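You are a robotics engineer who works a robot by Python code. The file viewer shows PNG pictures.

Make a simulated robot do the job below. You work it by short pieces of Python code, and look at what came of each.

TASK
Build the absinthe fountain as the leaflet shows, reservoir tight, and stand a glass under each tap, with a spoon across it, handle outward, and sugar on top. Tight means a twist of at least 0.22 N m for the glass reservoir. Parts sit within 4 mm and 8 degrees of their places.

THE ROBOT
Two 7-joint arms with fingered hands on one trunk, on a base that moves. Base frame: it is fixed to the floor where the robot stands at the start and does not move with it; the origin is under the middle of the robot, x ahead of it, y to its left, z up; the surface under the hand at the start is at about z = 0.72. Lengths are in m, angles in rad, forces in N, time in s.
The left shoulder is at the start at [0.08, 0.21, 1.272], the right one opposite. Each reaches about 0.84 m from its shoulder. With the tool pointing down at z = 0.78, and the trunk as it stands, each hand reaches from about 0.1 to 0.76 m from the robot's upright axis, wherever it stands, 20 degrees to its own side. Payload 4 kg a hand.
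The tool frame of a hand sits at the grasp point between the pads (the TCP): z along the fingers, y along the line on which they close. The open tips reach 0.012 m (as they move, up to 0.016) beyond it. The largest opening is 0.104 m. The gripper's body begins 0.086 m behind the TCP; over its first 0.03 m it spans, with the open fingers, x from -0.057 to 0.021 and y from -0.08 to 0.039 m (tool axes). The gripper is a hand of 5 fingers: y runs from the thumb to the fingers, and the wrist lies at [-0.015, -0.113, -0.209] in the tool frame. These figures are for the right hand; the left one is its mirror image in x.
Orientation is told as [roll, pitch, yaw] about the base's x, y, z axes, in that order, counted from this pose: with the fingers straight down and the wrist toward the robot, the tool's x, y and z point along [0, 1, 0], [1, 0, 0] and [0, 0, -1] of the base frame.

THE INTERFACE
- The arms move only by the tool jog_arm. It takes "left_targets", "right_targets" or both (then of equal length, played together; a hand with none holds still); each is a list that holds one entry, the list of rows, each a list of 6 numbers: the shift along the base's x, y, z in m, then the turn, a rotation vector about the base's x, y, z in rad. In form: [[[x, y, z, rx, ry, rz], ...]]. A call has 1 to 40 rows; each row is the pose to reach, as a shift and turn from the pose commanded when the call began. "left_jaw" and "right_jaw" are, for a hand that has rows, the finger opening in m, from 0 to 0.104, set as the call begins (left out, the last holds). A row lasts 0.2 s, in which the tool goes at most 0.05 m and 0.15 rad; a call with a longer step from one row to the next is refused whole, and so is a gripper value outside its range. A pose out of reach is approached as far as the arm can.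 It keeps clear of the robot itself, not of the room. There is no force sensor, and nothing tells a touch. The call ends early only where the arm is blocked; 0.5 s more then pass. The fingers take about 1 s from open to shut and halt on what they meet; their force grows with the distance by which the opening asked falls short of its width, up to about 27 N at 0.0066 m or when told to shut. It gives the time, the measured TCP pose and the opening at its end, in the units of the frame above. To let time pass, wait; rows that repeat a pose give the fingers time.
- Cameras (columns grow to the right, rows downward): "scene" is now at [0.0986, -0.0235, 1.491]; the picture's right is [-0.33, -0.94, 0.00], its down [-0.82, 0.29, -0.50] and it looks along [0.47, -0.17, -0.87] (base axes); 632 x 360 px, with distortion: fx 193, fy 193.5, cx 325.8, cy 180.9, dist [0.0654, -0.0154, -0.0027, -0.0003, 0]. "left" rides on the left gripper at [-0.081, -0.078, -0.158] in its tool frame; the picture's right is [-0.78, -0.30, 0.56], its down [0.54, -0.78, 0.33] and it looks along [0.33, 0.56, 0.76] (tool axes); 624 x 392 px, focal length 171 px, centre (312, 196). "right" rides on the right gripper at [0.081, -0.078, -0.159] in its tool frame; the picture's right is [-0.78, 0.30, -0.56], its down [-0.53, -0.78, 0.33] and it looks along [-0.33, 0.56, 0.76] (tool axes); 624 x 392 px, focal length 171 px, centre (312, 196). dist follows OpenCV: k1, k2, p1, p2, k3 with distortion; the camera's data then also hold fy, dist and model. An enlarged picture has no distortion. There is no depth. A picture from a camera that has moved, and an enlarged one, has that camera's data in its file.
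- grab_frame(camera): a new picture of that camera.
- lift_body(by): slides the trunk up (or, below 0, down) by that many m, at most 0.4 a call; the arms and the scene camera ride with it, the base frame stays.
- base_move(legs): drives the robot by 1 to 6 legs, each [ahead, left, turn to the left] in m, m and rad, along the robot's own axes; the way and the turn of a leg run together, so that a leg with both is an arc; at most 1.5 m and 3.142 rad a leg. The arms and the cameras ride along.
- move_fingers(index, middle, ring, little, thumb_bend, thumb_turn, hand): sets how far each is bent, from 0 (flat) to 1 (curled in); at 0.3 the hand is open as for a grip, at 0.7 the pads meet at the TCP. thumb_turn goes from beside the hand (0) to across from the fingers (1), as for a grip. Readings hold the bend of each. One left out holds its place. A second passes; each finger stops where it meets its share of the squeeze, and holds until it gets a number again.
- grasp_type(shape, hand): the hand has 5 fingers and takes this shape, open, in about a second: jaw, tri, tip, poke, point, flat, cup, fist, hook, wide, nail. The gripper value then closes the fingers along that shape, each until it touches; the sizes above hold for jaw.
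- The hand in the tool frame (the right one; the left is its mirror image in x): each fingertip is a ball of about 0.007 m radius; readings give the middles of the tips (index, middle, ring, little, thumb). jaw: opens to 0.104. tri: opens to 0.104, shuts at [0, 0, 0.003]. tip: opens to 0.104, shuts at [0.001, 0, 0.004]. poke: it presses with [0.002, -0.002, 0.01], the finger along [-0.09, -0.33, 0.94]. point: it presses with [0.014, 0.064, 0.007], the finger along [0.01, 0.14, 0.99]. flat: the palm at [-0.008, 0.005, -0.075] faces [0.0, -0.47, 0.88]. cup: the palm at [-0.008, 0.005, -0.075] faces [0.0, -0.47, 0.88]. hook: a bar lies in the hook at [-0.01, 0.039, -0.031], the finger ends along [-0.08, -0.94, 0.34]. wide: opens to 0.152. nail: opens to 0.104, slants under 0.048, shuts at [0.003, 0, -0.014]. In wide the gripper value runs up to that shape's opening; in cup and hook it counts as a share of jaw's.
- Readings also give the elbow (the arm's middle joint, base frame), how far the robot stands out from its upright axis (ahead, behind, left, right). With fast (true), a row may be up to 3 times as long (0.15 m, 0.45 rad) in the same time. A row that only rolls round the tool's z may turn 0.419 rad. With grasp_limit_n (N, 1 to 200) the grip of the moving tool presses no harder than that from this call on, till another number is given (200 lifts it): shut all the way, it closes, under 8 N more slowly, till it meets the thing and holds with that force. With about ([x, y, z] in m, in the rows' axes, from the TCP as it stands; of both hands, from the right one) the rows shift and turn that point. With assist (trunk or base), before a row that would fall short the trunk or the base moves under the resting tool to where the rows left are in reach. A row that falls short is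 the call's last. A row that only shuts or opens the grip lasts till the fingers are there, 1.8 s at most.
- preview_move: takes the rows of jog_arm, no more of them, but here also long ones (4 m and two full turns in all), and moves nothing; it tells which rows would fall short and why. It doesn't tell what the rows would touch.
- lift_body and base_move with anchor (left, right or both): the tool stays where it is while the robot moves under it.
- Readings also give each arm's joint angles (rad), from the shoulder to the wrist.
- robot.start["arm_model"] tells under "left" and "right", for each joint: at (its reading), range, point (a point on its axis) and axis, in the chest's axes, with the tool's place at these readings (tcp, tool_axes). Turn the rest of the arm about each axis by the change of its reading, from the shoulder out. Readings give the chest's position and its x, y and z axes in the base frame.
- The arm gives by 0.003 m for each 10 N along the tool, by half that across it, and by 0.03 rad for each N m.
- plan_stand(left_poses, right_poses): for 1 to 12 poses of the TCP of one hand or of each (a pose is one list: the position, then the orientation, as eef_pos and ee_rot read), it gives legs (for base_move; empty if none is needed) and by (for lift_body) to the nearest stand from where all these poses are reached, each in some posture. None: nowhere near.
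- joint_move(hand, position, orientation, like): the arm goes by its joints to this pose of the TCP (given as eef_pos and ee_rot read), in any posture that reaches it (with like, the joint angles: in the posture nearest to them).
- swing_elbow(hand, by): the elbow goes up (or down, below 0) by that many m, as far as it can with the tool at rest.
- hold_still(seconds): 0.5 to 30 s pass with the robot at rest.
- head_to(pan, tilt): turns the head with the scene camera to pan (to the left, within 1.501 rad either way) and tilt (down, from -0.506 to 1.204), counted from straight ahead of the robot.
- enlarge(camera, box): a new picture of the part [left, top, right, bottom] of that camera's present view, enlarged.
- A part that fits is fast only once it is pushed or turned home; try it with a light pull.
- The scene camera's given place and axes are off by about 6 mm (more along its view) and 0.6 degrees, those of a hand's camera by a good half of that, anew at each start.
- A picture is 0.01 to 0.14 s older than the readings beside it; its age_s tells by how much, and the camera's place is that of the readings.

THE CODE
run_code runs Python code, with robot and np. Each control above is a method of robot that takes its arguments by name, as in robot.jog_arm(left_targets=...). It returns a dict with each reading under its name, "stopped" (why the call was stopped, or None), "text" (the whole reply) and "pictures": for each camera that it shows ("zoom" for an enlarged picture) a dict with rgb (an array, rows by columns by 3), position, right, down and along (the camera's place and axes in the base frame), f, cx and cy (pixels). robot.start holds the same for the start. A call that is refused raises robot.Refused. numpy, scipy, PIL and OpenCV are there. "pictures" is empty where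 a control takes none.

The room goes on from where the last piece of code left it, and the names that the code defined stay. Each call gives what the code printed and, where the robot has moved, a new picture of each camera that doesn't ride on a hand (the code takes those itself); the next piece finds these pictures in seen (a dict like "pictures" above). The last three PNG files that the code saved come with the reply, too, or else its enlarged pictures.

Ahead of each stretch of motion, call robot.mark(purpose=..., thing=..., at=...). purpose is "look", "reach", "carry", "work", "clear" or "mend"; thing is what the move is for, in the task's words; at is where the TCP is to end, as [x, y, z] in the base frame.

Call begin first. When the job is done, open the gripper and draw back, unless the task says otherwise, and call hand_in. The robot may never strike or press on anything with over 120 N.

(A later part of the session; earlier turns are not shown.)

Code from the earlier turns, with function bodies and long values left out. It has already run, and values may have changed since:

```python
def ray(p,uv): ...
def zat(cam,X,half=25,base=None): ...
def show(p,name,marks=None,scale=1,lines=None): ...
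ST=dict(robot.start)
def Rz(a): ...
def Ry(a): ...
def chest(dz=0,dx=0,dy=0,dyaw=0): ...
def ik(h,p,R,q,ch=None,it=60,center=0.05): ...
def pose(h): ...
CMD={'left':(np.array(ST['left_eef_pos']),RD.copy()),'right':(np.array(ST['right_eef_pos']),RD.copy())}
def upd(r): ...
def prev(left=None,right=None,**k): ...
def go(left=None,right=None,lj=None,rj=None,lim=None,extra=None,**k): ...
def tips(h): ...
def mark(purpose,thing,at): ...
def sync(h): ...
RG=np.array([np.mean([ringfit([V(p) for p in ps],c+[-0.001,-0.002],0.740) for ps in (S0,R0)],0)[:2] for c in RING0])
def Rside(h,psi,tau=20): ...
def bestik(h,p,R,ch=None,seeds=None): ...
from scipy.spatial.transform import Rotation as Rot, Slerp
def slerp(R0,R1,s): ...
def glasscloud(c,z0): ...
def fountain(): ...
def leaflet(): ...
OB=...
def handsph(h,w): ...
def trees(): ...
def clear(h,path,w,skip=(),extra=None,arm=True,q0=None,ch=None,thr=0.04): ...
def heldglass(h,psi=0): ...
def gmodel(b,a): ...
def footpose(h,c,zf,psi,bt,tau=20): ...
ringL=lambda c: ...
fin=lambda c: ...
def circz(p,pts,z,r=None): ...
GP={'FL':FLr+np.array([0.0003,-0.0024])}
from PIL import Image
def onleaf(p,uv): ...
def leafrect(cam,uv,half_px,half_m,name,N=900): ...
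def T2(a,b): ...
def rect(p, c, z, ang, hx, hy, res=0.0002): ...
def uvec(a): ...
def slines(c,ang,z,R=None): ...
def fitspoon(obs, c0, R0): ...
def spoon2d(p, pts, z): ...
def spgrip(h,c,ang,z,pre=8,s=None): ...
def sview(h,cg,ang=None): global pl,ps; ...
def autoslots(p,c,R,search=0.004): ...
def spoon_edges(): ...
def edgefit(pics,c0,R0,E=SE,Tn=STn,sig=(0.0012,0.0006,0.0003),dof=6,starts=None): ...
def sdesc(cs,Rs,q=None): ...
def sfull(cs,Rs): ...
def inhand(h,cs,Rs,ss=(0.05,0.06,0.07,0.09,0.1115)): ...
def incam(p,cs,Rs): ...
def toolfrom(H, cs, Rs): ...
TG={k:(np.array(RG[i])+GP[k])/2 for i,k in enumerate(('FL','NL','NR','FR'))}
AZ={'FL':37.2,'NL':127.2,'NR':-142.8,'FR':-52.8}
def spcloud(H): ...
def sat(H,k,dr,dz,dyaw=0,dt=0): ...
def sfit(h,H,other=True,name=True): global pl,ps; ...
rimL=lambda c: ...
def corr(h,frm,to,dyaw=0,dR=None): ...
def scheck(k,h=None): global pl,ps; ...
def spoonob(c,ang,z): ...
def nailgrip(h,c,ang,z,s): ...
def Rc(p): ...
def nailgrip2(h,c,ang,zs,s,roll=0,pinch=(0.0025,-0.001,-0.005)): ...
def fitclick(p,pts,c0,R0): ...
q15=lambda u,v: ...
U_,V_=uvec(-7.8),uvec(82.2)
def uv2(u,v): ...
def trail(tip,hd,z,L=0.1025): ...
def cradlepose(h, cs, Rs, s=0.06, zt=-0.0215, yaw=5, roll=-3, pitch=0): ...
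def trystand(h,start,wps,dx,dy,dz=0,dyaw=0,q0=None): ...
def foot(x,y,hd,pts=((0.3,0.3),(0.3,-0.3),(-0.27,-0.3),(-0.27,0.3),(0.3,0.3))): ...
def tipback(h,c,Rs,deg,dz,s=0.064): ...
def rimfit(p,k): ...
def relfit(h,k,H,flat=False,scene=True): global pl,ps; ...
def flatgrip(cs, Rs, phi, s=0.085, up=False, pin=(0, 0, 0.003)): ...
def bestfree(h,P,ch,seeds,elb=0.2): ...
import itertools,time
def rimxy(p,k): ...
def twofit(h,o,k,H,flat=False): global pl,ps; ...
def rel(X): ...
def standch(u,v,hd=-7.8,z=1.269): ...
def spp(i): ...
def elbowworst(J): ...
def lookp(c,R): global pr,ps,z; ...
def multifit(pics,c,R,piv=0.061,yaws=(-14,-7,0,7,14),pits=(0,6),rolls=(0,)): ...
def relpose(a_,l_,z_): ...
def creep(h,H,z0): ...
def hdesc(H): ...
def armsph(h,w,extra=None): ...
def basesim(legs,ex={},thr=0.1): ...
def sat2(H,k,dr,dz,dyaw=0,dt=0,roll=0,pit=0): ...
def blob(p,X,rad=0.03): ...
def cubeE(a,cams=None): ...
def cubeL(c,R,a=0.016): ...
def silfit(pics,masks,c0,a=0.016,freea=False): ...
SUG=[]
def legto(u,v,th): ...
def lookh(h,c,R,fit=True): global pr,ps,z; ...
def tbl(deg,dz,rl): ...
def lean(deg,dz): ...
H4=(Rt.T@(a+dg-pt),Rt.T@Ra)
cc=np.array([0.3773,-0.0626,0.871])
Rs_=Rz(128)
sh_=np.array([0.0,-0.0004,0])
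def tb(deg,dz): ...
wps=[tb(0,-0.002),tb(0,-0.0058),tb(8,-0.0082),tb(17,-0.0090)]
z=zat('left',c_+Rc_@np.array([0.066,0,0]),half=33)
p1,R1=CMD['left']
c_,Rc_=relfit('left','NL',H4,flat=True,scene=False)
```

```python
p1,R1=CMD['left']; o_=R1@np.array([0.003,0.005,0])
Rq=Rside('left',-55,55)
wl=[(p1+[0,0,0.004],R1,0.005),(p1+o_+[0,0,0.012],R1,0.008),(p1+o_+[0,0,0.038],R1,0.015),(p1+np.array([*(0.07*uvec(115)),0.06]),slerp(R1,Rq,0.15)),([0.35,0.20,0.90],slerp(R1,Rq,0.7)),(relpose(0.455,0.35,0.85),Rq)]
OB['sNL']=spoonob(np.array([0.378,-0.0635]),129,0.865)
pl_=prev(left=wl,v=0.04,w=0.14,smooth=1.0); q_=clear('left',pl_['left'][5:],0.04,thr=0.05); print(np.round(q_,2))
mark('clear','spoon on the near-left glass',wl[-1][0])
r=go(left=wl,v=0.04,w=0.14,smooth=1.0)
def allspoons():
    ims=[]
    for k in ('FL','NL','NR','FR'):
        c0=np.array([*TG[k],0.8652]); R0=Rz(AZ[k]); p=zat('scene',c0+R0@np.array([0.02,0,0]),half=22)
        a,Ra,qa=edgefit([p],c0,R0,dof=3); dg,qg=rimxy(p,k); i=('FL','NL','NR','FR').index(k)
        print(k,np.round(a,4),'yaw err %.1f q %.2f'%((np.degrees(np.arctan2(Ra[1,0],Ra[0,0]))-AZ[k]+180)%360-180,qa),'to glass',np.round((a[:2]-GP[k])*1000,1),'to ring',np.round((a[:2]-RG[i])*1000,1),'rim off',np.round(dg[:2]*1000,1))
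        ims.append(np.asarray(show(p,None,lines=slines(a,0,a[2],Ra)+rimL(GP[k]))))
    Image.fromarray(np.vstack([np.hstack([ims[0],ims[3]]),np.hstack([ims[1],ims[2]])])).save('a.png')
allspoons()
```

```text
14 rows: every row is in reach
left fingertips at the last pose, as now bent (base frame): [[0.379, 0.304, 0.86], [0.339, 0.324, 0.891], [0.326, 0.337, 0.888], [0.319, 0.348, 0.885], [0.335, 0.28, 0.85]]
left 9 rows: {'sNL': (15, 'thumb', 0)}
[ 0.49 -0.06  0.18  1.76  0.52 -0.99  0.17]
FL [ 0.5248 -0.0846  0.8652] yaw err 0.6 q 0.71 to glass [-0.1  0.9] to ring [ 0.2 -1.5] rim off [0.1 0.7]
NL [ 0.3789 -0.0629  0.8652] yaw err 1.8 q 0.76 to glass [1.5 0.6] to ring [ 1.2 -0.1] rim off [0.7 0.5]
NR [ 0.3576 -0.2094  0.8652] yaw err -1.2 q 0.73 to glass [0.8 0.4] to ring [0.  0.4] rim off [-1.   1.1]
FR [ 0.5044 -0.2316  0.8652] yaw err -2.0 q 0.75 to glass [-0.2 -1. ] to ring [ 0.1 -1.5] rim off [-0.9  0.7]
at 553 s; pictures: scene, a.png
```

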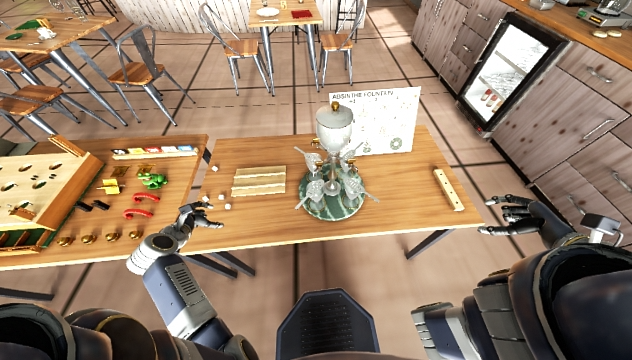

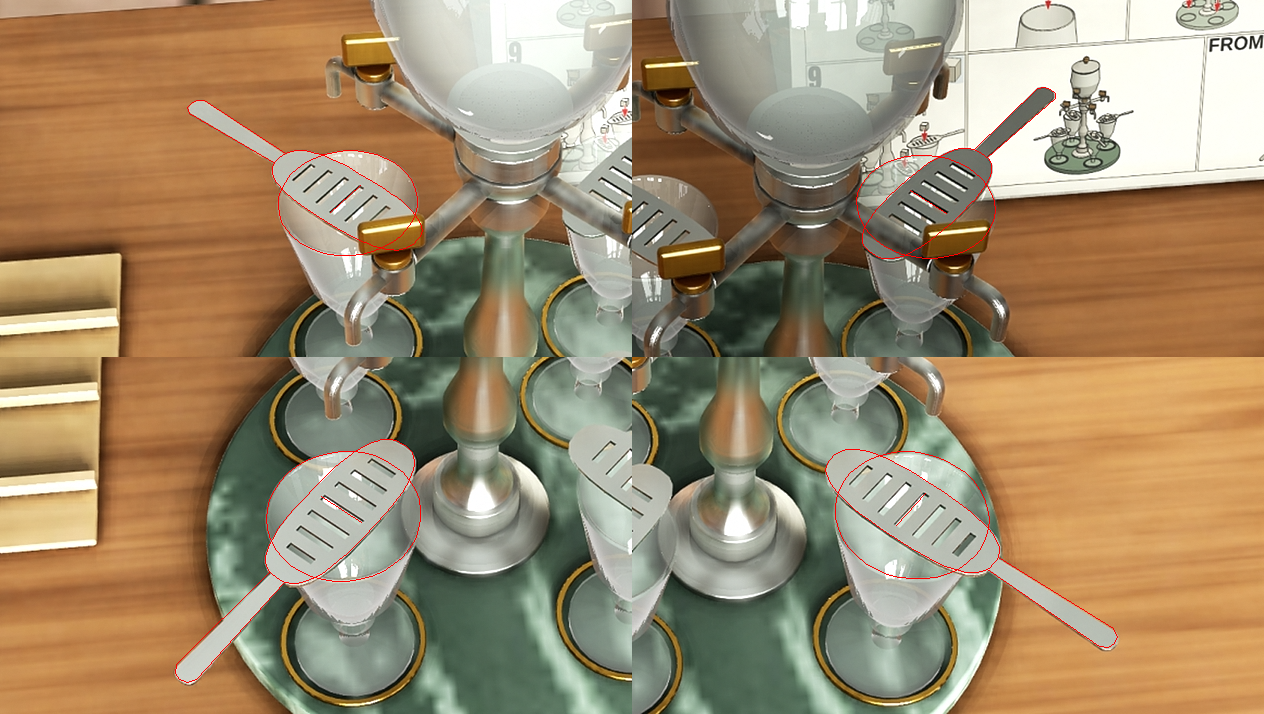

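```python
ZC=0.8652+0.008
def cubegrip(h,c,psi,tau=36,dz=0.0012,pin=(0.001,0,0.004)):
    R=Rside(h,psi,90-tau); off=np.array(pin)*[-1 if h=='left' else 1,1,1]
    return (np.array(c)+[0,0,dz]-R@off,R)
for h,k,psi in (('left','FL',-97.8),('left','NL',-97.8),('left','NL',-7.8),('right','FR',82.2),('right','NR',82.2),('right','NR',-7.8)):
    for tau in (30,36,42):
        P=cubegrip(h,[*TG[k],ZC],psi,tau); print(k,psi,tau,end=' ')
        q_=clear(h,[P,(P[0]+[0,0,0.008],P[1])],0.03,arm=False,thr=0.03)
```

```text
FL -97.8 30 left 2 rows: {'fountain': (1, 'cam', 1), 'gA': (6, 'tip', 0), 'sFL': (-1, 'tip', 0)}
FL -97.8 36 left 2 rows: {'fountain': (20, 'cam', 1), 'gA': (6, 'tip', 0), 'sFL': (-2, 'tip', 0)}
FL -97.8 42 left 2 rows: {'gA': (6, 'tip', 0), 'sFL': (-2, 'tip', 0)}
NL -97.8 30 left 2 rows: {'fountain': (25, 'prox', 1), 'gC': (7, 'tip', 0), 'sNL': (-2, 'tip', 0)}
NL -97.8 36 left 2 rows: {'fountain': (28, 'prox', 1), 'gC': (7, 'tip', 0), 'sNL': (-3, 'tip', 0)}
NL -97.8 42 left 2 rows: {'gC': (6, 'tip', 0), 'sNL': (-3, 'tip', 0)}
NL -7.8 30 left 2 rows: {'fountain': (2, 'cam', 1), 'gC': (7, 'tip', 0), 'sNL': (-1, 'tip', 0)}
NL -7.8 36 left 2 rows: {'fountain': (21, 'cam', 1), 'gC': (7, 'tip', 0), 'sNL': (-1, 'tip', 0)}
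NL -7.8 42 left 2 rows: {'gC': (6, 'tip', 0), 'sNL': (-2, 'tip', 0)}
FR 82.2 30 right 2 rows: {'fountain': (2, 'cam', 1), 'gB': (6, 'tip', 0), 'sFR': (-2, 'tip', 0)}
FR 82.2 36 right 2 rows: {'fountain': (22, 'cam', 1), 'gB': (6, 'tip', 0), 'sFR': (-2, 'tip', 0)}
FR 82.2 42 right 2 rows: {'gB': (6, 'tip', 0), 'sFR': (-2, 'tip', 0)}
NR 82.2 30 right 2 rows: {'fountain': (24, 'prox', 1), 'gD': (7, 'tip', 0), 'sNR': (-2, 'tip', 0)}
NR 82.2 36 right 2 rows: {'fountain': (28, 'prox', 1), 'gD': (7, 'tip', 0), 'sNR': (-3, 'tip', 0)}
NR 82.2 42 right 2 rows: {'gD': (6, 'tip', 0), 'sNR': (-4, 'tip', 0)}
NR -7.8 30 right 2 rows: {'fountain': (2, 'cam', 1), 'gD': (6, 'tip', 0), 'sNR': (-2, 'tip', 0)}
NR -7.8 36 right 2 rows: {'fountain': (22, 'cam', 1), 'gD': (6, 'tip', 0), 'sNR': (-2, 'tip', 0)}
NR -7.8 42 right 2 rows: {'gD': (6, 'tip', 0), 'sNR': (-3, 'tip', 0)}
at 553 s; pictures: none, as the robot has not moved
```

```python
handsph_tri=handsph
def handsph(h,w):
    e=w/2+0.007; x=0.003
    S=[('tip',(0.001,e,0.004),0.007),('dip',(x,e+0.005,-0.009),0.008),('mid',(x,0.5*(e+0.005)+0.5*(0.022+e*0.55),-0.021),0.0085),('pip',(0.006,0.022+e*0.55,-0.034),0.009),('prox',(0.008,0.025+e*0.28,-0.055),0.0095),('mcp',(0.009,0.029,-0.076),0.012)]
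    S+=[('thumb',(0.001,-e,0.003),0.0075),('thIP',(0,-e-0.010,-0.017),0.011),('th2',(0,-0.02-e*0.75,-0.04),0.013),('th3',(0,-0.035-e*0.4,-0.065),0.018),('th4',(0,-0.055,-0.095),0.024)]
    S+=[('midD',(-0.009,0.005,-0.031),0.008),('midP',(-0.009,0.031,-0.034),0.009),('ring',(-0.025,0.002,-0.036),0.008),('ringP',(-0.026,0.028,-0.036),0.009),('lit',(-0.038,0.0,-0.045),0.008),('litP',(-0.042,0.022,-0.046),0.0085),('litM',(-0.045,0.02,-0.085),0.013)]
    S+=[('palm',(-0.017,0.005,-0.095),0.034),('palm2',(-0.017,-0.035,-0.12),0.04),('neck',(-0.015,-0.07,-0.16),0.042),('wrist',(-0.015,-0.113,-0.209),0.058),('cam',(0.085,-0.082,-0.166),0.028),('brk',(0.045,-0.095,-0.18),0.018)]
    m=np.array([1 if h=='right' else -1,1,1])
    return [s[0] for s in S],np.array([np.array(s[1])*m for s in S]),np.array([s[2] for s in S])
TAU=39
cA,cB,cC,cD=[s_[0] for s_ in SUG]
poses={'left':{'C':cubegrip('left',cC,-55.3,TAU),'D':cubegrip('left',cD,-40.1,TAU),'FL':cubegrip('left',[*TG['FL'],ZC],-97.8,TAU),'NL':cubegrip('left',[*TG['NL'],ZC],-97.8,TAU),'NL2':cubegrip('left',[*TG['NL'],ZC],-7.8,TAU)},
 'right':{'A':cubegrip('right',cA,76.1,TAU),'B':cubegrip('right',cB,79.9,TAU),'FR':cubegrip('right',[*TG['FR'],ZC],82.2,TAU),'NR':cubegrip('right',[*TG['NR'],ZC],82.2,TAU),'NR2':cubegrip('right',[*TG['NR'],ZC],-7.8,TAU)}}
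sds={'left':[np.array(ST['left_joint angles']),np.array([-0.3,0.4,0.6,1.5,1.2,-1.2,-0.5])],'right':[np.array([0.8,0.3,-0.6,1.5,1.2,-1.3,-0.3]),np.array([1.2,0.5,-0.5,1.2,0.9,-1.0,-0.3])]}
TT=trees()
for u,v,th,z in ((-0.04,0.16,0,1.25),(-0.04,0.16,0,1.18),(-0.04,0.2,5,1.2),(-0.02,0.12,10,1.2),(-0.07,0.14,8,1.18)):
    ch=standch(u,v,th-7.8,z); print((u,v,th,z))
    for h in poses:
        for nm,P in poses[h].items():
            q,e,m,J=bestik(h,*P,ch,sds[h]); print('   ',h[0],nm,'e %.3f m %.2f q4 %.2f'%(e,m,q[3]),'el rel',np.round(ch[1].T@(J[3]-ch[0]),2),'wr rel',np.round(ch[1].T@(J[5]-ch[0]),2),'worst %.3f'%elbowworst(J)[0])
```

```text
(-0.04, 0.16, 0, 1.25)
    l C e 0.000 m 1.15 q4 1.30 el rel [ 0.06  0.2  -0.3 ] wr rel [ 0.32  0.34 -0.36] worst 0.254
    l D e 0.000 m 0.64 q4 0.68 el rel [ 0.21  0.23 -0.27] wr rel [ 0.49  0.29 -0.36] worst 0.278
    l FL e 0.000 m 1.03 q4 1.06 el rel [ 0.19  0.1  -0.26] wr rel [ 0.46 -0.03 -0.22] worst 0.091
    l NL e 0.000 m 0.99 q4 1.57 el rel [ 0.15  0.22 -0.29] wr rel [ 0.31 -0.03 -0.22] worst 0.132
    l NL2 e 0.000 m 0.11 q4 0.45 el rel [ 0.11 -0.04 -0.17] wr rel [ 0.27 -0.29 -0.22] worst 0.092
    r A e 0.000 m 0.87 q4 0.90 el rel [ 0.15 -0.16 -0.29] wr rel [ 0.32  0.07 -0.36] worst 0.070
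    r B e 0.000 m 0.50 q4 0.54 el rel [ 0.19 -0.1  -0.26] wr rel [ 0.38  0.1  -0.36] worst 0.087
    r FR e 0.000 m 0.80 q4 1.00 el rel [ 0.17 -0.36 -0.24] wr rel [ 0.45 -0.47 -0.22] worst -0.000
    r NR e 0.000 m 0.40 q4 1.51 el rel [ 0.1  -0.26 -0.29] wr rel [ 0.31 -0.47 -0.22] worst 0.026
    r NR2 e 0.000 m 0.58 q4 1.98 el rel [-0.01 -0.12 -0.27] wr rel [ 0.27 -0.21 -0.22] worst 0.071
(-0.04, 0.16, 0, 1.18)
    l C e 0.000 m 1.02 q4 1.55 el rel [ 0.05  0.2  -0.3 ] wr rel [ 0.32  0.34 -0.29] worst 0.219
    l D e 0.000 m 0.95 q4 0.99 el rel [ 0.19  0.24 -0.28] wr rel [ 0.49  0.29 -0.29] worst 0.230
    l FL e 0.000 m 1.10 q4 1.21 el rel [ 0.26  0.19 -0.24] wr rel [ 0.46 -0.03 -0.15] worst 0.091
    l NL e 0.000 m 0.85 q4 1.72 el rel [ 0.18  0.21 -0.28] wr rel [ 0.31 -0.03 -0.15] worst 0.132
    l NL2 e 0.000 m 0.27 q4 0.67 el rel [ 0.09 -0.05 -0.15] wr rel [ 0.27 -0.29 -0.15] worst 0.092
    r A e 0.000 m 1.14 q4 1.18 el rel [ 0.16 -0.18 -0.29] wr rel [ 0.32  0.07 -0.29] worst 0.031
    r B e 0.000 m 0.84 q4 0.88 el rel [ 0.22 -0.14 -0.26] wr rel [ 0.38  0.1  -0.29] worst 0.042
    r FR e 0.000 m 0.75 q4 1.16 el rel [ 0.17 -0.39 -0.22] wr rel [ 0.45 -0.47 -0.15] worst -0.012
    r NR e 0.000 m 0.33 q4 1.66 el rel [ 0.1  -0.3  -0.29] wr rel [ 0.31 -0.47 -0.15] worst 0.019
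    r NR2 e 0.000 m 0.40 q4 2.16 el rel [ 0.01 -0.15 -0.29] wr rel [ 0.27 -0.21 -0.15] worst 0.081
(-0.04, 0.2, 5, 1.2)
    l C e 0.000 m 1.08 q4 1.49 el rel [ 0.05  0.21 -0.3 ] wr rel [ 0.34  0.27 -0.31] worst 0.256
    l D e 0.000 m 0.81 q4 0.85 el rel [ 0.21  0.21 -0.27] wr rel [ 0.51  0.21 -0.31] worst 0.278
    l FL e 0.000 m 0.91 q4 0.95 el rel [ 0.21  0.06 -0.23] wr rel [ 0.45 -0.11 -0.17] worst 0.091
    l NL e 0.000 m 1.00 q4 1.50 el rel [ 0.14  0.14 -0.28] wr rel [ 0.3  -0.09 -0.17] worst 0.132
    l NL2 e 0.020 m 0.00 q4 0.30 el rel [ 0.12 -0.05 -0.14] wr rel [ 0.24 -0.33 -0.17] worst 0.103
    r A e 0.000 m 1.26 q4 1.30 el rel [ 0.13 -0.22 -0.3 ] wr rel [ 0.33  0.01 -0.31] worst 0.026
    r B e 0.000 m 1.01 q4 1.04 el rel [ 0.19 -0.19 -0.28] wr rel [ 0.39  0.03 -0.31] worst 0.032
    r FR e 0.000 m 0.67 q4 1.04 el rel [ 0.15 -0.39 -0.22] wr rel [ 0.41 -0.54 -0.17] worst -0.022
    r NR e 0.000 m 0.25 q4 1.52 el rel [ 0.09 -0.31 -0.28] wr rel [ 0.26 -0.53 -0.17] worst 0.003
    r NR2 e 0.000 m 0.41 q4 2.15 el rel [ 0.   -0.14 -0.28] wr rel [ 0.25 -0.27 -0.17] worst 0.073
(-0.02, 0.12, 10, 1.2)
    l C e 0.000 m 1.18 q4 1.39 el rel [ 0.09  0.19 -0.3 ] wr rel [ 0.36  0.32 -0.31] worst 0.226
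    l D e 0.000 m 0.74 q4 0.78 el rel [ 0.22  0.23 -0.26] wr rel [ 0.52  0.25 -0.31] worst 0.247
    l FL e 0.000 m 1.14 q4 1.17 el rel [ 0.26  0.18 -0.23] wr rel [ 0.43 -0.06 -0.17] worst 0.089
    l NL e 0.000 m 0.86 q4 1.71 el rel [ 0.17  0.22 -0.29] wr rel [ 0.28 -0.04 -0.17] worst 0.132
    l NL2 e 0.000 m 0.26 q4 0.78 el rel [ 0.06 -0.03 -0.18] wr rel [ 0.21 -0.29 -0.17] worst 0.092
    r A e 0.000 m 1.13 q4 1.17 el rel [ 0.14 -0.18 -0.29] wr rel [ 0.32  0.06 -0.31] worst -0.003
    r B e 0.000 m 0.87 q4 0.90 el rel [ 0.19 -0.15 -0.27] wr rel [ 0.38  0.08 -0.31] worst 0.008
    r FR e 0.000 m 0.57 q4 1.40 el rel [ 0.12 -0.33 -0.27] wr rel [ 0.35 -0.5  -0.17] worst -0.047
    r NR e 0.000 m 0.16 q4 1.82 el rel [ 0.09 -0.23 -0.3 ] wr rel [ 0.21 -0.47 -0.17] worst -0.029
    r NR2 e 0.000 m 0.31 q4 2.25 el rel [-0.05 -0.09 -0.25] wr rel [ 0.22 -0.21 -0.17] worst 0.037
(-0.07, 0.14, 8, 1.18)
    l C e 0.000 m 1.21 q4 1.35 el rel [ 0.12  0.19 -0.3 ] wr rel [ 0.39  0.31 -0.29] worst 0.250
    l D e 0.000 m 0.58 q4 0.61 el rel [ 0.26  0.22 -0.24] wr rel [ 0.55  0.24 -0.29] worst 0.285
    l FL e 0.000 m 0.92 q4 0.95 el rel [ 0.23  0.07 -0.22] wr rel [ 0.48 -0.07 -0.15] worst 0.091
    l NL e 0.000 m 0.97 q4 1.57 el rel [ 0.22  0.2  -0.27] wr rel [ 0.33 -0.05 -0.15] worst 0.132
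    l NL2 e 0.000 m 0.31 q4 0.54 el rel [ 0.1  -0.05 -0.15] wr rel [ 0.26 -0.3  -0.15] worst 0.092
    r A e 0.000 m 1.12 q4 1.15 el rel [ 0.16 -0.18 -0.29] wr rel [ 0.36  0.04 -0.29] worst 0.034
    r B e 0.000 m 0.81 q4 0.84 el rel [ 0.22 -0.16 -0.26] wr rel [ 0.43  0.06 -0.29] worst 0.045
    r FR e 0.000 m 0.71 q4 1.17 el rel [ 0.16 -0.39 -0.23] wr rel [ 0.42 -0.51 -0.15] worst -0.011
    r NR e 0.000 m 0.29 q4 1.68 el rel [ 0.1  -0.29 -0.29] wr rel [ 0.27 -0.49 -0.15] worst 0.019
    r NR2 e 0.000 m 0.41 q4 2.16 el rel [ 0.02 -0.15 -0.29] wr rel [ 0.27 -0.23 -0.15] worst 0.082
at 553 s; pictures: none, as the robot has not moved
```

```python
CT={'FL':np.array([0.5248,-0.0847]),'NL':np.array([0.378,-0.0633]),'NR':np.array([0.3573,-0.210]),'FR':np.array([0.5046,-0.231])}
CY={'FL':-7.5,'NL':-7.0,'NR':-8.4,'FR':-8.7}
legs=[legto(-0.055,0.16,0)]; print(legs); ch=basesim(legs)
mark('reach','sugar cubes',poses['left']['C'][0])
r=upd(robot.grasp_type(shape='tip',hand='left')); print(ST['left_fingertips'],ST['left_width'])
r=upd(robot.grasp_type(shape='tip',hand='right')); print(ST['right_fingertips'],ST['right_width'])
r=upd(robot.base_move(legs=legs)); print(r['stopped'],ST['robot x, y, heading'])
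r=upd(robot.lift_body(by=-0.03))
sync('left'); sync('right'); print(ST['chest position'],ST['left_eef_pos'],ST['right_eef_pos'],ST['left_fingertips'],ST['right_fingertips'])
```

```text
[[0.079, 0.17, -0.0]]
{} leg 0.167
end [-0.033  0.166 -0.136] u -0.055 v 0.160 th 0.0
left [0.464 0.455 0.85 ]
right [ 0.205 -0.303  1.014]
[[-0.0002, 0.0555, 0.0033], [0.0084, -0.0046, -0.0483], [0.0251, -0.0073, -0.0583], [0.0355, -0.0081, -0.0642], [0.0012, -0.0596, 0.0013]] 0.0937
[[0.0, 0.0571, 0.0023], [-0.0082, -0.0033, -0.047], [-0.0241, -0.0066, -0.0577], [-0.0368, -0.0086, -0.0653], [0.0005, -0.0589, 0.0018]] 0.0912
None [-0.0331, 0.1714, -0.134]
[-0.0284, 0.17, 1.223] [0.4654, 0.4593, 0.822] [0.2075, -0.2993, 0.9858] [[0.0006, 0.0585, 0.0022], [0.0091, -0.0037, -0.0472], [0.025, -0.0068, -0.055], [0.0367, -0.0073, -0.0617], [-0.0001, -0.0594, 0.0018]] [[0.0004, 0.0586, 0.0023], [-0.0082, -0.0033, -0.047], [-0.0253, -0.0069, -0.0551], [-0.0362, -0.0081, -0.0613], [0.0005, -0.0589, 0.0018]]
at 558 s; pictures: scene
```

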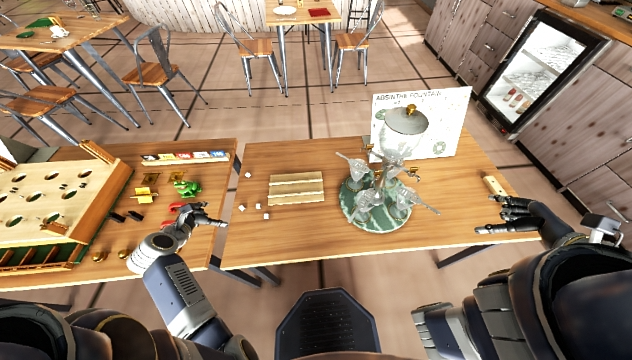

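```python
SUG2=[]
for i,(c,yaw) in enumerate(SUG):
    p=zat('scene',c,half=16); b_=blob(p,c); c2,y2,aa,rms=silfit([p],[b_[3]],c,freea=True); print(np.round(c2,4),'yaw %.1f size %.1f rms %.2f'%(y2,aa,rms),np.round((c2-c)*1000,1))
    SUG2.append(((c+c2)/2,(yaw+y2)/2))
for k in GP: print(k,np.round(rimxy(zat('scene',np.array([*GP[k],0.8626]),half=16),k)[0]*1000,1),end=' ')
def cubeob(c,yaw): 
    g=np.linspace(-1,1,5); return c+np.array(list(itertools.product(g,g,g)))@Rz(yaw).T*0.008
for nm,(c,yaw) in zip('ABCD',SUG2): OB['c'+nm]=cubeob(c,yaw)
OB['rack']=np.array([[*uv2(u,v)[:2],0.7353] for u in (0.504,0.512,0.569,0.577) for v in np.arange(0.14,0.365,0.003)])
GL=cubegrip('left',SUG2[2][0],SUG2[2][1]-90,TAU); GR=cubegrip('right',SUG2[0][0],SUG2[0][1]+90,TAU)
up_=np.array([0,0,0.022])
wl=[(GL[0]+up_+np.array([-0.01,0.012,0.02]),GL[1]),(GL[0]+up_,GL[1])]
Rv=Rside('right',78,90-TAU)
wr=[([*uv2(0.275,-0.12)[:2],0.95],Rv),([*uv2(0.275,0.12)[:2],0.945],Rv),([*uv2(0.36,0.31)[:2],0.84],GR[1]),(GR[0]+up_,GR[1])]
print(); pl_=prev(left=wl,right=wr,v=0.045,w=0.14)
q_=clear('left',pl_['left']+[GL],0.032,thr=0.04); q_=clear('right',pl_['right']+[GR],0.032,thr=0.07); print(np.round(q_,2))
q=np.array(ST['right_joint angles'])
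for p_,R_ in pl_['right'][::2]:
    q,e,m,J=ik('right',p_,R_,q,chest(),it=30); print(np.round(p_,3),np.round(J[3],2),'%.3f %.2f'%elbowworst(J),'m %.2f'%m)
```

```text
[0.4615 0.3098 0.7308] yaw -13.8 size 15.5 rms 0.11 [0.3 1.1 0. ]
[0.5161 0.3388 0.7308] yaw -10.1 size 15.4 rms 0.13 [0.3 1.2 0. ]
[0.5227 0.4042 0.7308] yaw 35.3 size 15.6 rms 0.16 [0.1 1.  0. ]
[0.6911 0.3796 0.7308] yaw -40.1 size 15.5 rms 0.12 [0. 1. 0.]
FL [0.7 0.8 0. ] NL [0.7 0.7 0. ] FR [ 1.  -0.6  0. ] NR [-0.1  0.4  0. ] 
20 rows: every row is in reach
left fingertips at the last pose, as now bent (base frame): [[0.569, 0.439, 0.754], [0.496, 0.434, 0.786], [0.483, 0.446, 0.782], [0.475, 0.457, 0.78], [0.472, 0.371, 0.754]]
right fingertips at the last pose, as now bent (base frame): [[0.517, 0.294, 0.754], [0.448, 0.273, 0.787], [0.44, 0.256, 0.782], [0.436, 0.244, 0.78], [0.403, 0.322, 0.754]]
left 21 rows: {'cB': (36, 'thumb', 20), 'cC': (8, 'thumb', 20), 'table': (2, 'tip', 20)}
right 21 rows: {'fountain': (62, 'pip', 8), 'sNL': (62, 'arm', 20), 'cA': (8, 'thumb', 20), 'cB': (29, 'tip', 20), 'rack': (53, 'mid', 20), 'table': (2, 'tip', 20)}
[-0.53  0.38 -0.47  0.99 -0.37 -0.53  1.63]
[ 0.211 -0.29   0.983] [ 0.03 -0.08  0.92] 0.047 0.27 m 0.14
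[ 0.229 -0.237  0.97 ] [ 0.03 -0.06  0.92] 0.038 0.27 m 0.07
[ 0.247 -0.182  0.956] [ 0.02 -0.05  0.92] 0.034 0.27 m 0.03
[ 0.263 -0.11   0.949] [ 0.   -0.02  0.92] 0.080 0.28 m 0.12
[ 0.275 -0.022  0.947] [-0.07  0.02  0.94] 0.134 0.29 m 0.20
[0.288 0.065 0.944] [-0.12  0.    0.96] 0.147 0.29 m 0.16
[0.323 0.136 0.913] [-0.09 -0.02  0.95] 0.091 0.28 m 0.36
[0.364 0.203 0.873] [-0.03 -0.05  0.93] 0.047 0.26 m 0.65
[0.407 0.264 0.828] [ 0.07 -0.07  0.93] 0.030 0.23 m 1.00
[0.452 0.3   0.768] [ 0.13 -0.05  0.94] 0.058 0.18 m 1.13
at 558 s; pictures: scene, 1892_zoom.png, 1894_zoom.png, 1896_zoom.png
```

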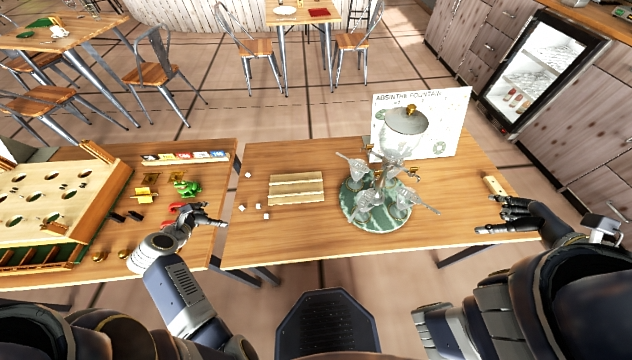

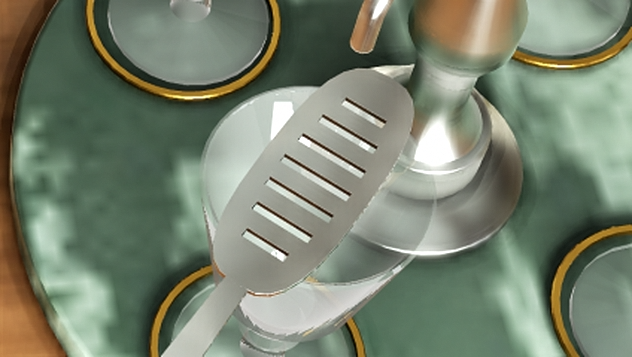

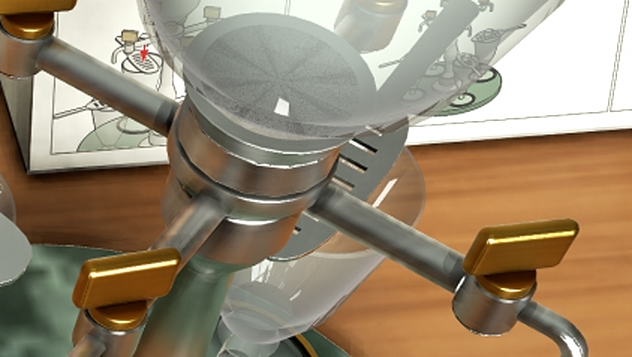

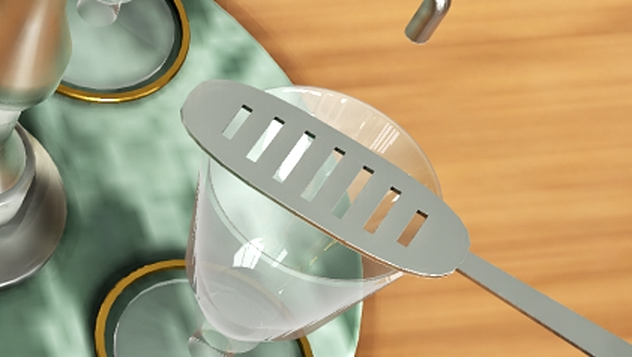

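```python
mark('reach','sugar cubes',GL[0])
r=go(left=wl,right=wr,lj=0.032,rj=0.032,lim=10,v=0.045,w=0.14)
for h in ('left','right'): print(ST[h+'_eef_pos'],np.round(CMD[h][0],4),ST[h+'_elbow'],ST[h+'_fingertips'],ST[h+'_width'])
def cubelook(h,c,yaw,name,half=33):
    p=zat(h,c+[0,0,0.008],half=half); s_=zat('scene',c+[0,0,0.008],half=16)
    t=tips(h); mk=[t[0],t[4]]
    A_=np.asarray(show(p,None,lines=cubeL(c,Rz(yaw)),marks=mk)); B_=np.asarray(show(s_,None,lines=cubeL(c,Rz(yaw)),marks=mk))
    W=np.zeros((392,624+632,3),np.uint8); W[:A_.shape[0],:A_.shape[1]]=A_; W[:B_.shape[0],624:624+B_.shape[1]]=B_
    Image.fromarray(W).save(name); return p,s_
pL,sL=cubelook('left',*SUG2[2],'a.png'); pR,sR=cubelook('right',*SUG2[0],'b.png')
```

```text
[0.52, 0.4059, 0.7563] [0.5207 0.4064 0.7565] [0.0568, 0.3645, 0.9217] [[-0.0003, 0.0224, 0.0047], [0.0091, -0.0037, -0.0472], [0.025, -0.0068, -0.055], [0.0356, -0.0082, -0.0613], [-0.0006, -0.0233, 0.0032]] 0.0316
[0.4574, 0.3044, 0.7569] [0.4606 0.3061 0.7565] [0.1462, -0.0573, 0.9521] [[-0.0001, 0.0227, 0.0038], [-0.0088, -0.0038, -0.0471], [-0.0253, -0.0069, -0.0551], [-0.0371, -0.0083, -0.062], [0.0001, -0.0246, 0.0027]] 0.0322
at 565 s; pictures: scene, a.png, b.png
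```

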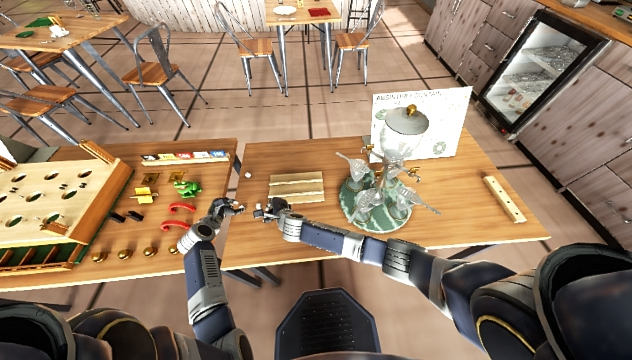

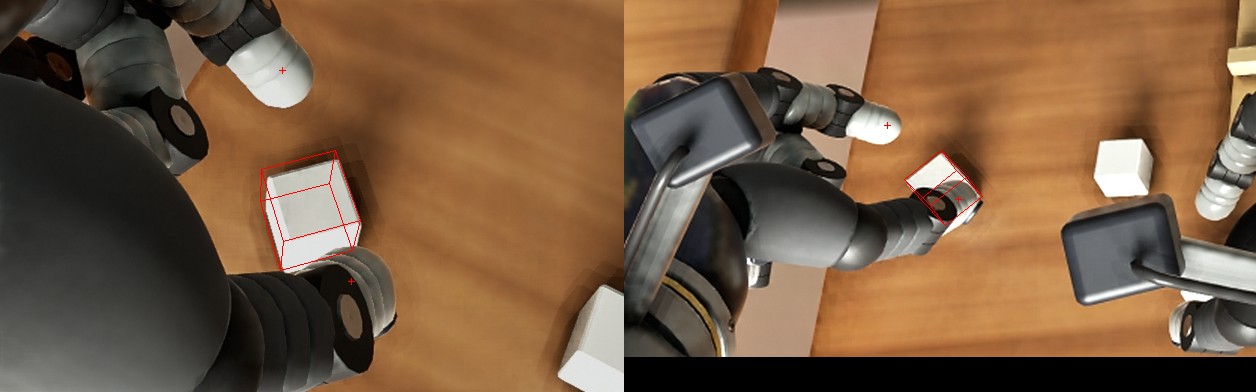

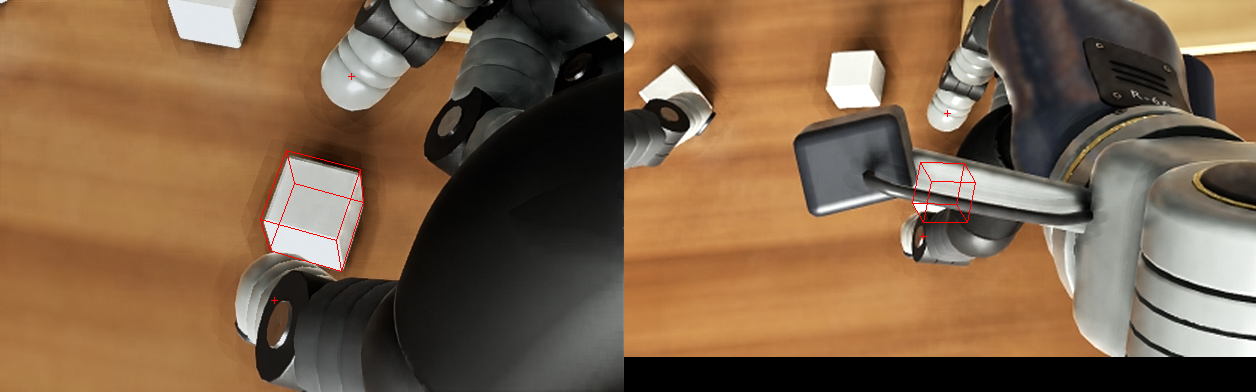

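```python
def cubevis(p,c,R,a=0.0158,n=7):
    o=R.T@(np.array(p['position'])-c); E=[];T=[]
    for ax in range(3):
        ot=[i for i in range(3) if i!=ax]
        for s1 in (-1,1):
            for s2 in (-1,1):
                if s1*o[ot[0]]<a/2 and s2*o[ot[1]]<a/2: continue
                for t in np.linspace(-0.8,0.8,n):
                    e=np.zeros(3); e[ax]=t; e[ot[0]]=s1; e[ot[1]]=s2; E.append(e*a/2); T.append(np.eye(3)[ax])
    return np.array(E),np.array(T)
def cubeLv(p,c,R,a=0.0158):
    E,T=cubevis(p,c,R,a,n=2); E=E+T*(E*T).sum(1)[:,None]*0.25
    return [c+E[i:i+2]@R.T for i in range(0,len(E),2)]
def cubefit(p,c,R,dof=3,rad=2):
    E,T=cubevis(p,c,R)
    st=[(x,y,0) if dof==3 else (x,y,0,0,0,0) for x in (-rad,0,rad) for y in (-rad,0,rad)]
    best=max((edgefit([p],c+np.array([s_[0],s_[1],0])/1000,R,E=E,Tn=T,dof=dof,sig=(0.0006,0.0004,0.0002)) for s_ in st),key=lambda t:t[2])
    return best
def yawof(R): return np.degrees(np.arctan2(R[1,0],R[0,0]))
def pinchoff(h,p,c,yaw,name):
    c2,R2,q=cubefit(p,c,Rz(yaw)); t=tips(h); mid=(t[0]+t[4])/2
    print(h,'cube',np.round(c2,4),'yaw %.1f q %.2f'%(yawof(R2),q),'cube - tips',np.round((c2-mid)*1000,1),'pinch line yaw %.1f'%np.degrees(np.arctan2(*(t[0]-t[4])[1::-1])))
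    show(p,name,scale=1.5,lines=cubeLv(p,c2,R2),marks=[t[0],t[4]]); return c2,yawof(R2),c2-mid
oL=pinchoff('left',pL,*SUG2[2],'a.png'); oR=pinchoff('right',pR,*SUG2[0],'b.png')
```

```text
left cube [0.5215 0.4026 0.7308] yaw 33.3 q 0.61 cube - tips [  0.2  -0.7 -22.7] pinch line yaw 34.1
right cube [0.4609 0.3089 0.7308] yaw -12.6 q 0.75 cube - tips [  3.9   2.3 -23.6] pinch line yaw -13.0
at 565 s; pictures: a.png, b.png
```

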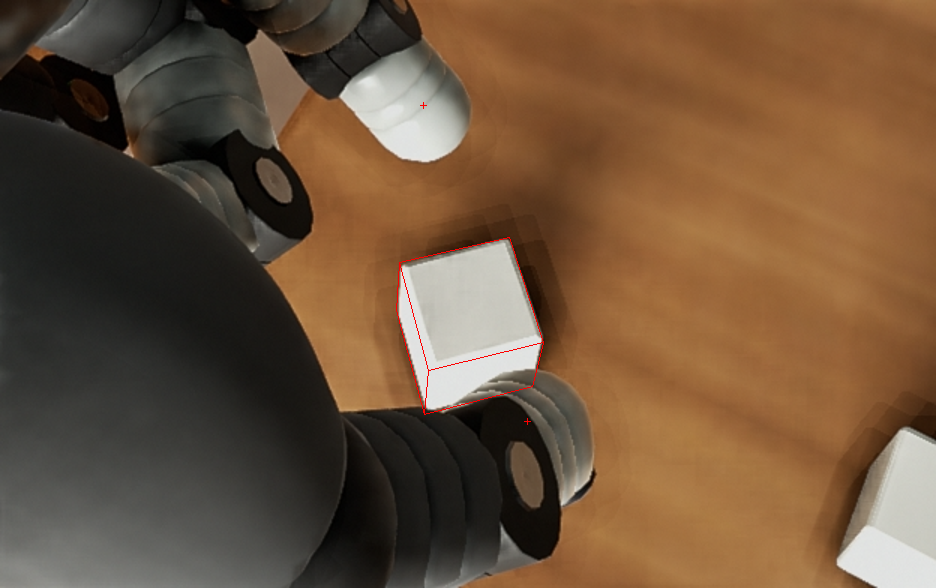

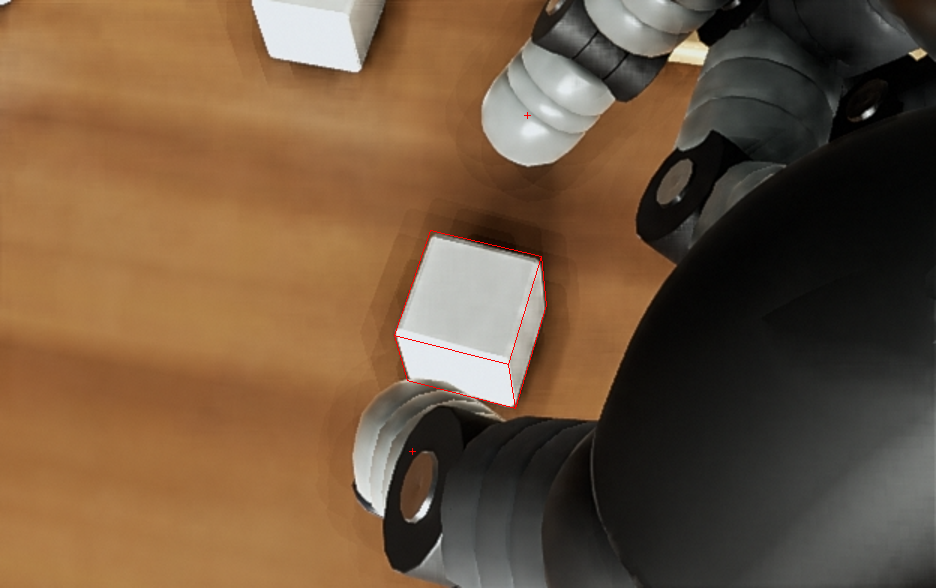

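```python
def down(h,o,k=0.85,lift=0.0014):
    p1,R1=CMD[h]; s_=np.array([k*o[2][0],k*o[2][1],0])
    return [(p1+s_+[0,0,-0.006],R1),(p1+s_+[0,0,o[2][2]+lift],R1)]
r=go(left=down('left',oL),right=down('right',oR),v=0.009,smooth=1.0)
pL,sL=cubelook('left',*SUG2[2],'c.png'); pR,sR=cubelook('right',*SUG2[0],'c.png')
oL=pinchoff('left',pL,*SUG2[2],'a.png'); oR=pinchoff('right',pR,*SUG2[0],'b.png')
```

```text
left cube [0.5222 0.4047 0.7308] yaw 33.7 q 0.70 cube - tips [-0.2  4.8 -5.7] pinch line yaw 34.3
right cube [0.4612 0.3087 0.7308] yaw -12.5 q 0.81 cube - tips [-2.2  0.2 -1.9] pinch line yaw -13.1
at 566 s; pictures: scene, c.png, a.png, b.png
```

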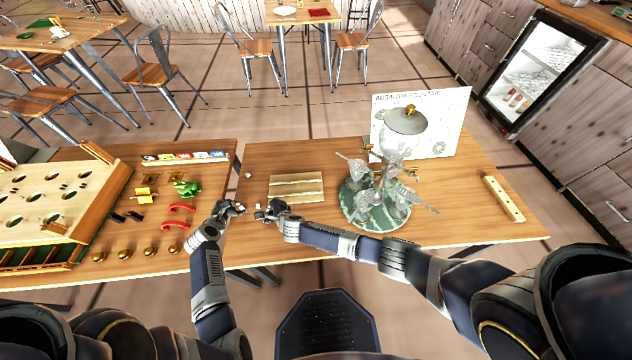

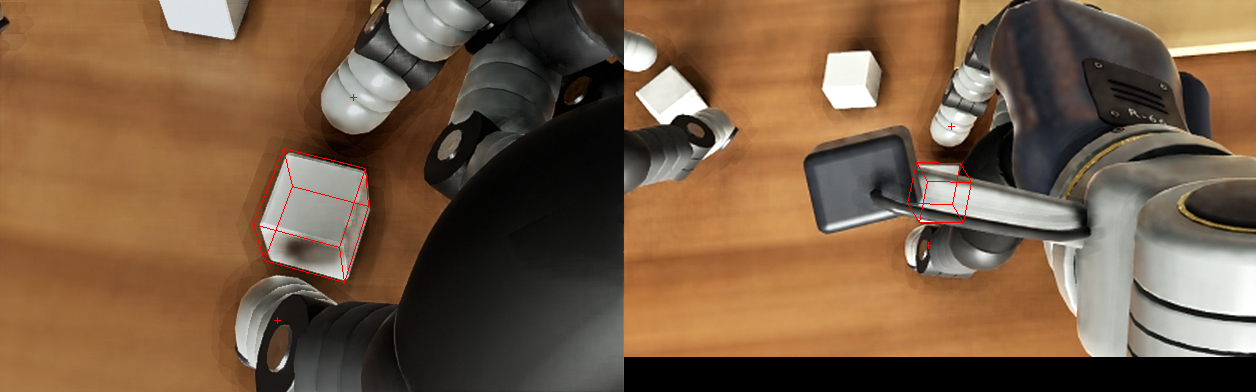

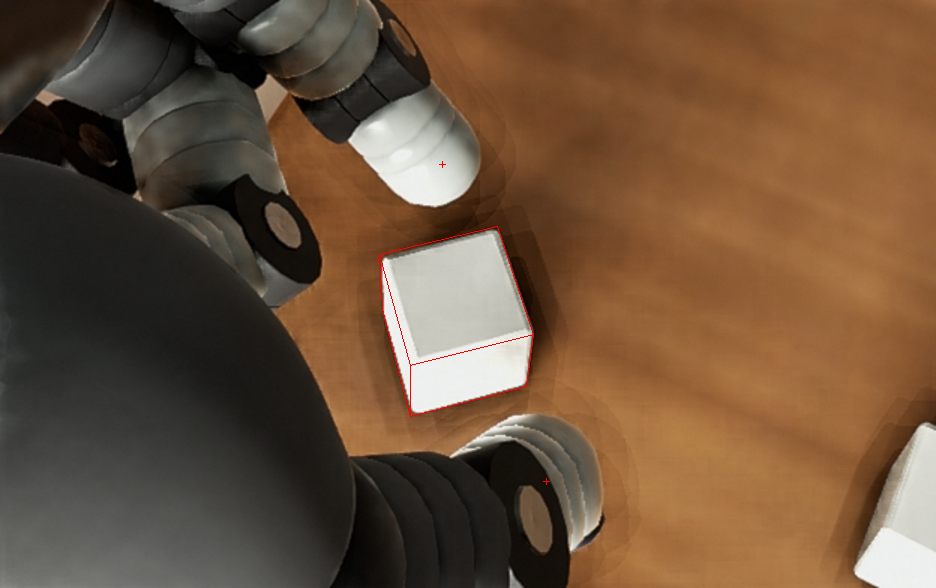

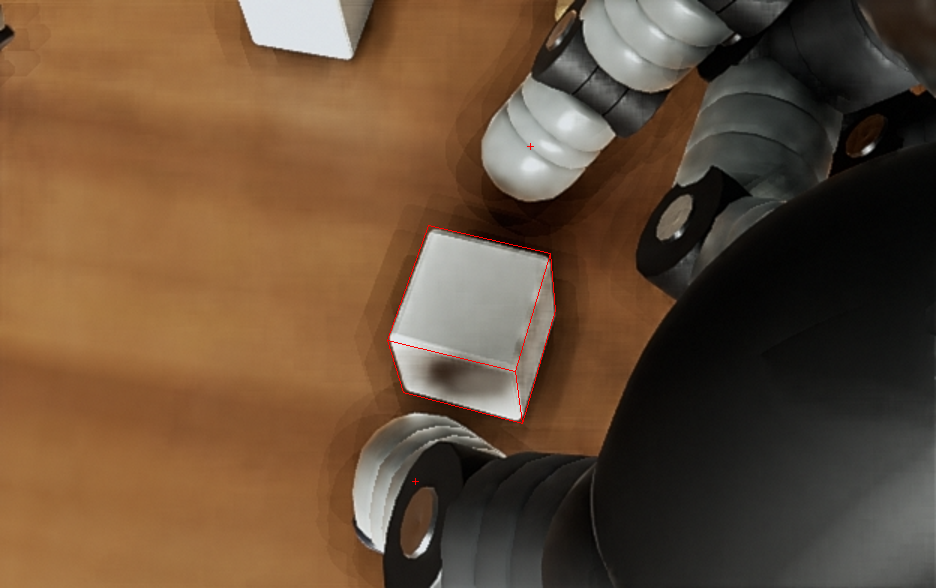

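```python
print(ST['left_eef_pos'],np.round(CMD['left'][0],4),ST['left_fingertips'],ST['left_bend'],ST['left_joint angles'],r['stopped'])
print(np.round(Rot.from_matrix(pose('left')[1]@CMD['left'][1].T).as_rotvec(degrees=True),2))
s_=zat('scene',SUG2[2][0]+[-0.03,0.04,0.02],half=26); show(s_,'a.png',scale=2)
p=zat('right',SUG2[2][0]+[-0.02,0.04,0.02],half=50); show(p,'b.png',scale=2)
```

```text
[0.5211, 0.4024, 0.7394] [0.5209 0.4058 0.7352] [[-0.0003, 0.0224, 0.0047], [0.0091, -0.0037, -0.0472], [0.025, -0.0068, -0.055], [0.0356, -0.0082, -0.0613], [-0.0006, -0.0233, 0.0032]] [0.57, 0.93, 0.95, 0.96, 0.58, 1.0] [0.497, 0.003, -0.066, 1.401, 0.503, -0.592, 0.236] None
[ 2.1  -0.13  0.15]
at 566 s; pictures: a.png, b.png
```

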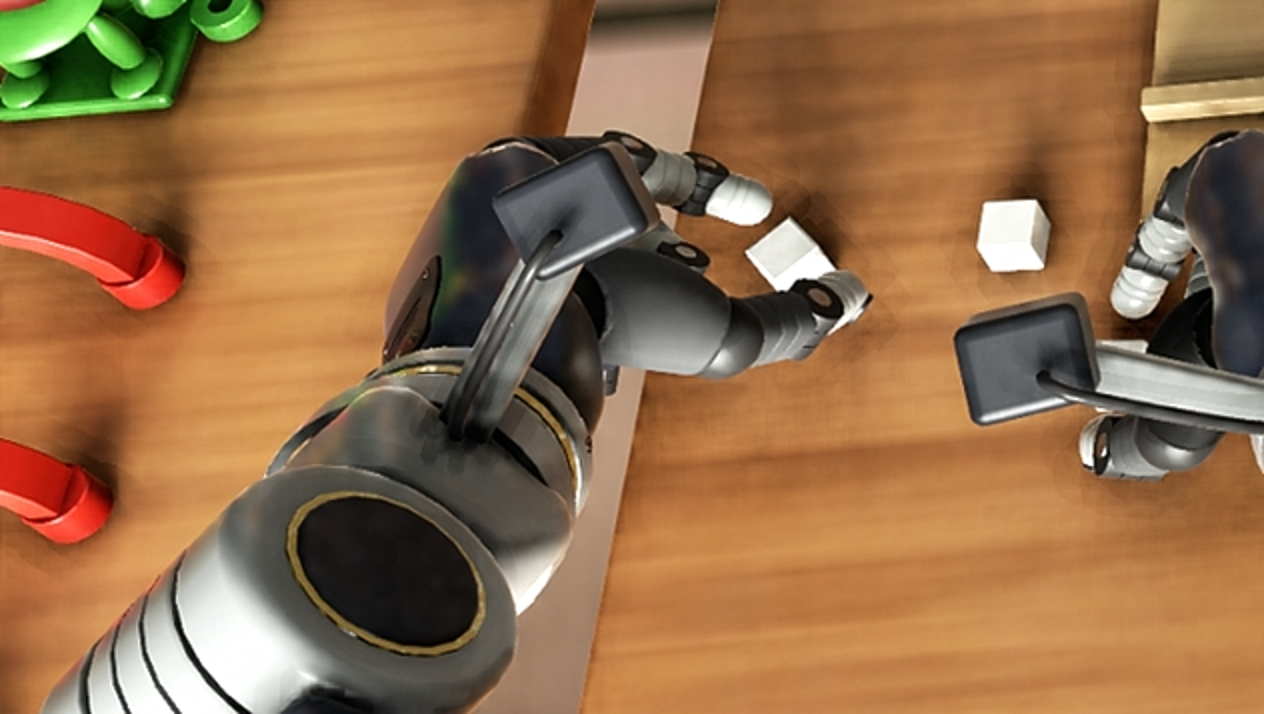

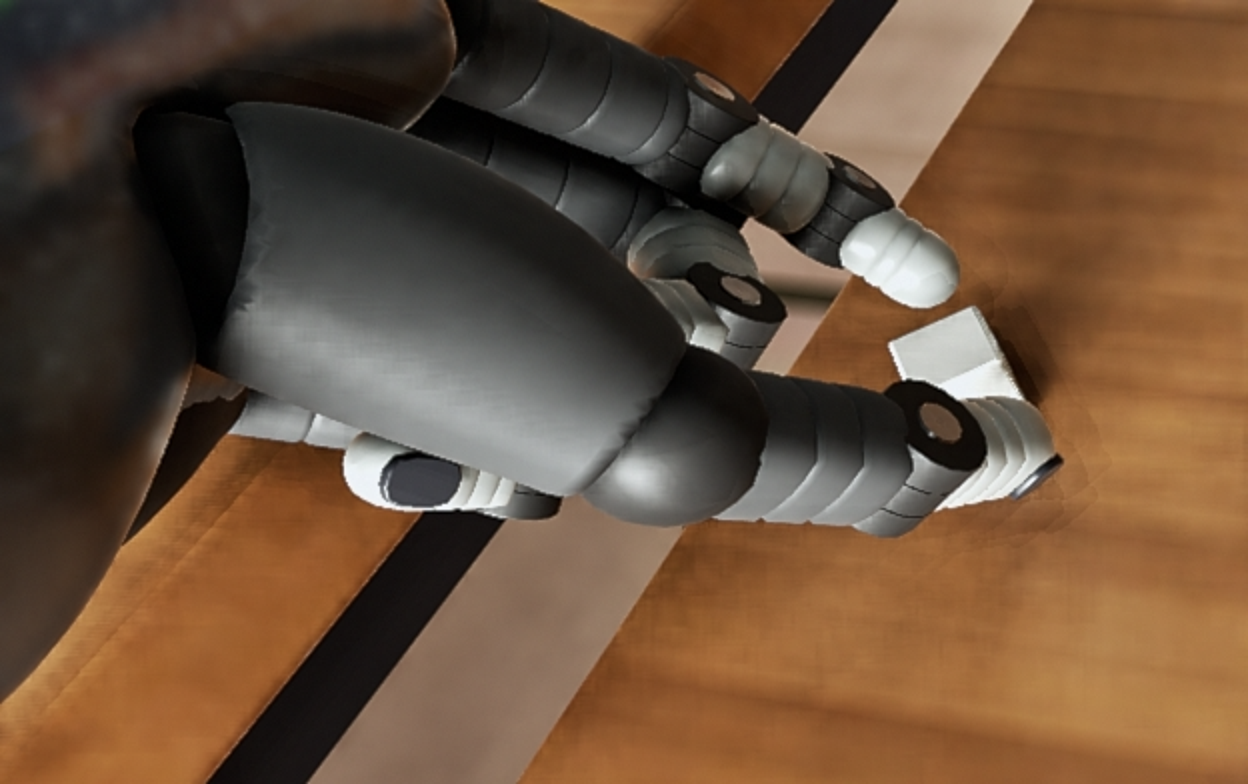

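```python
def edge3(p1_,a_,b_,p2_,c_):
    o,d1=ray(p1_,(a_[0]/2,a_[1]/2)); _,d2=ray(p1_,(b_[0]/2,b_[1]/2)); n=np.cross(d1,d2)
    o2,d3=ray(p2_,(c_[0]/2,c_[1]/2)); X=o2+d3*((o-o2)@n)/(d3@n); return np.round([X[:2]@U_[:2],X[:2]@V_[:2],X[2]],4)
print('bottom',edge3(s_,(592,10),(567,135),p,(310,650)),'top',edge3(s_,(546,10),(526,135),p,(130,585)),'ours',edge3(s_,(717,10),(582,710),p,(600,655)))
nm,C,Rr=handsph('left',0.032)
for lab,P in (('now',pose('left')),('C28',cubegrip('left',SUG2[2][0],-55.5,28)),('C22',cubegrip('left',SUG2[2][0],-55.5,22)),('D39',cubegrip('left',SUG2[3][0],-40.1,39)),('D35',cubegrip('left',SUG2[3][0],-40.1,35))):
    X=P[0]+C@P[1].T; print(lab,[(n,round(float(x[:2]@V_[:2]+r_),3),round(float(x[2]-r_),3)) for n,x,r_ in zip(nm,X,Rr) if n in('ringP','litP','litM','palm')])
```

```text
bottom [0.3932 0.5401 0.7382] top [0.3862 0.53   0.7716] ours [0.4072 0.5135 0.7185]
now [('ringP', 0.528, 0.744), ('litP', 0.538, 0.742), ('litM', 0.559, 0.767), ('palm', 0.558, 0.771)]
C28 [('ringP', 0.53, 0.746), ('litP', 0.54, 0.747), ('litM', 0.558, 0.776), ('palm', 0.554, 0.777)]
C22 [('ringP', 0.528, 0.75), ('litP', 0.537, 0.754), ('litM', 0.554, 0.784), ('palm', 0.548, 0.783)]
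D39 [('ringP', 0.527, 0.737), ('litP', 0.531, 0.735), ('litM', 0.548, 0.759), ('palm', 0.548, 0.764)]
D35 [('ringP', 0.526, 0.74), ('litP', 0.531, 0.74), ('litM', 0.547, 0.766), ('palm', 0.546, 0.769)]
at 566 s; pictures: none, as the robot has not moved
```

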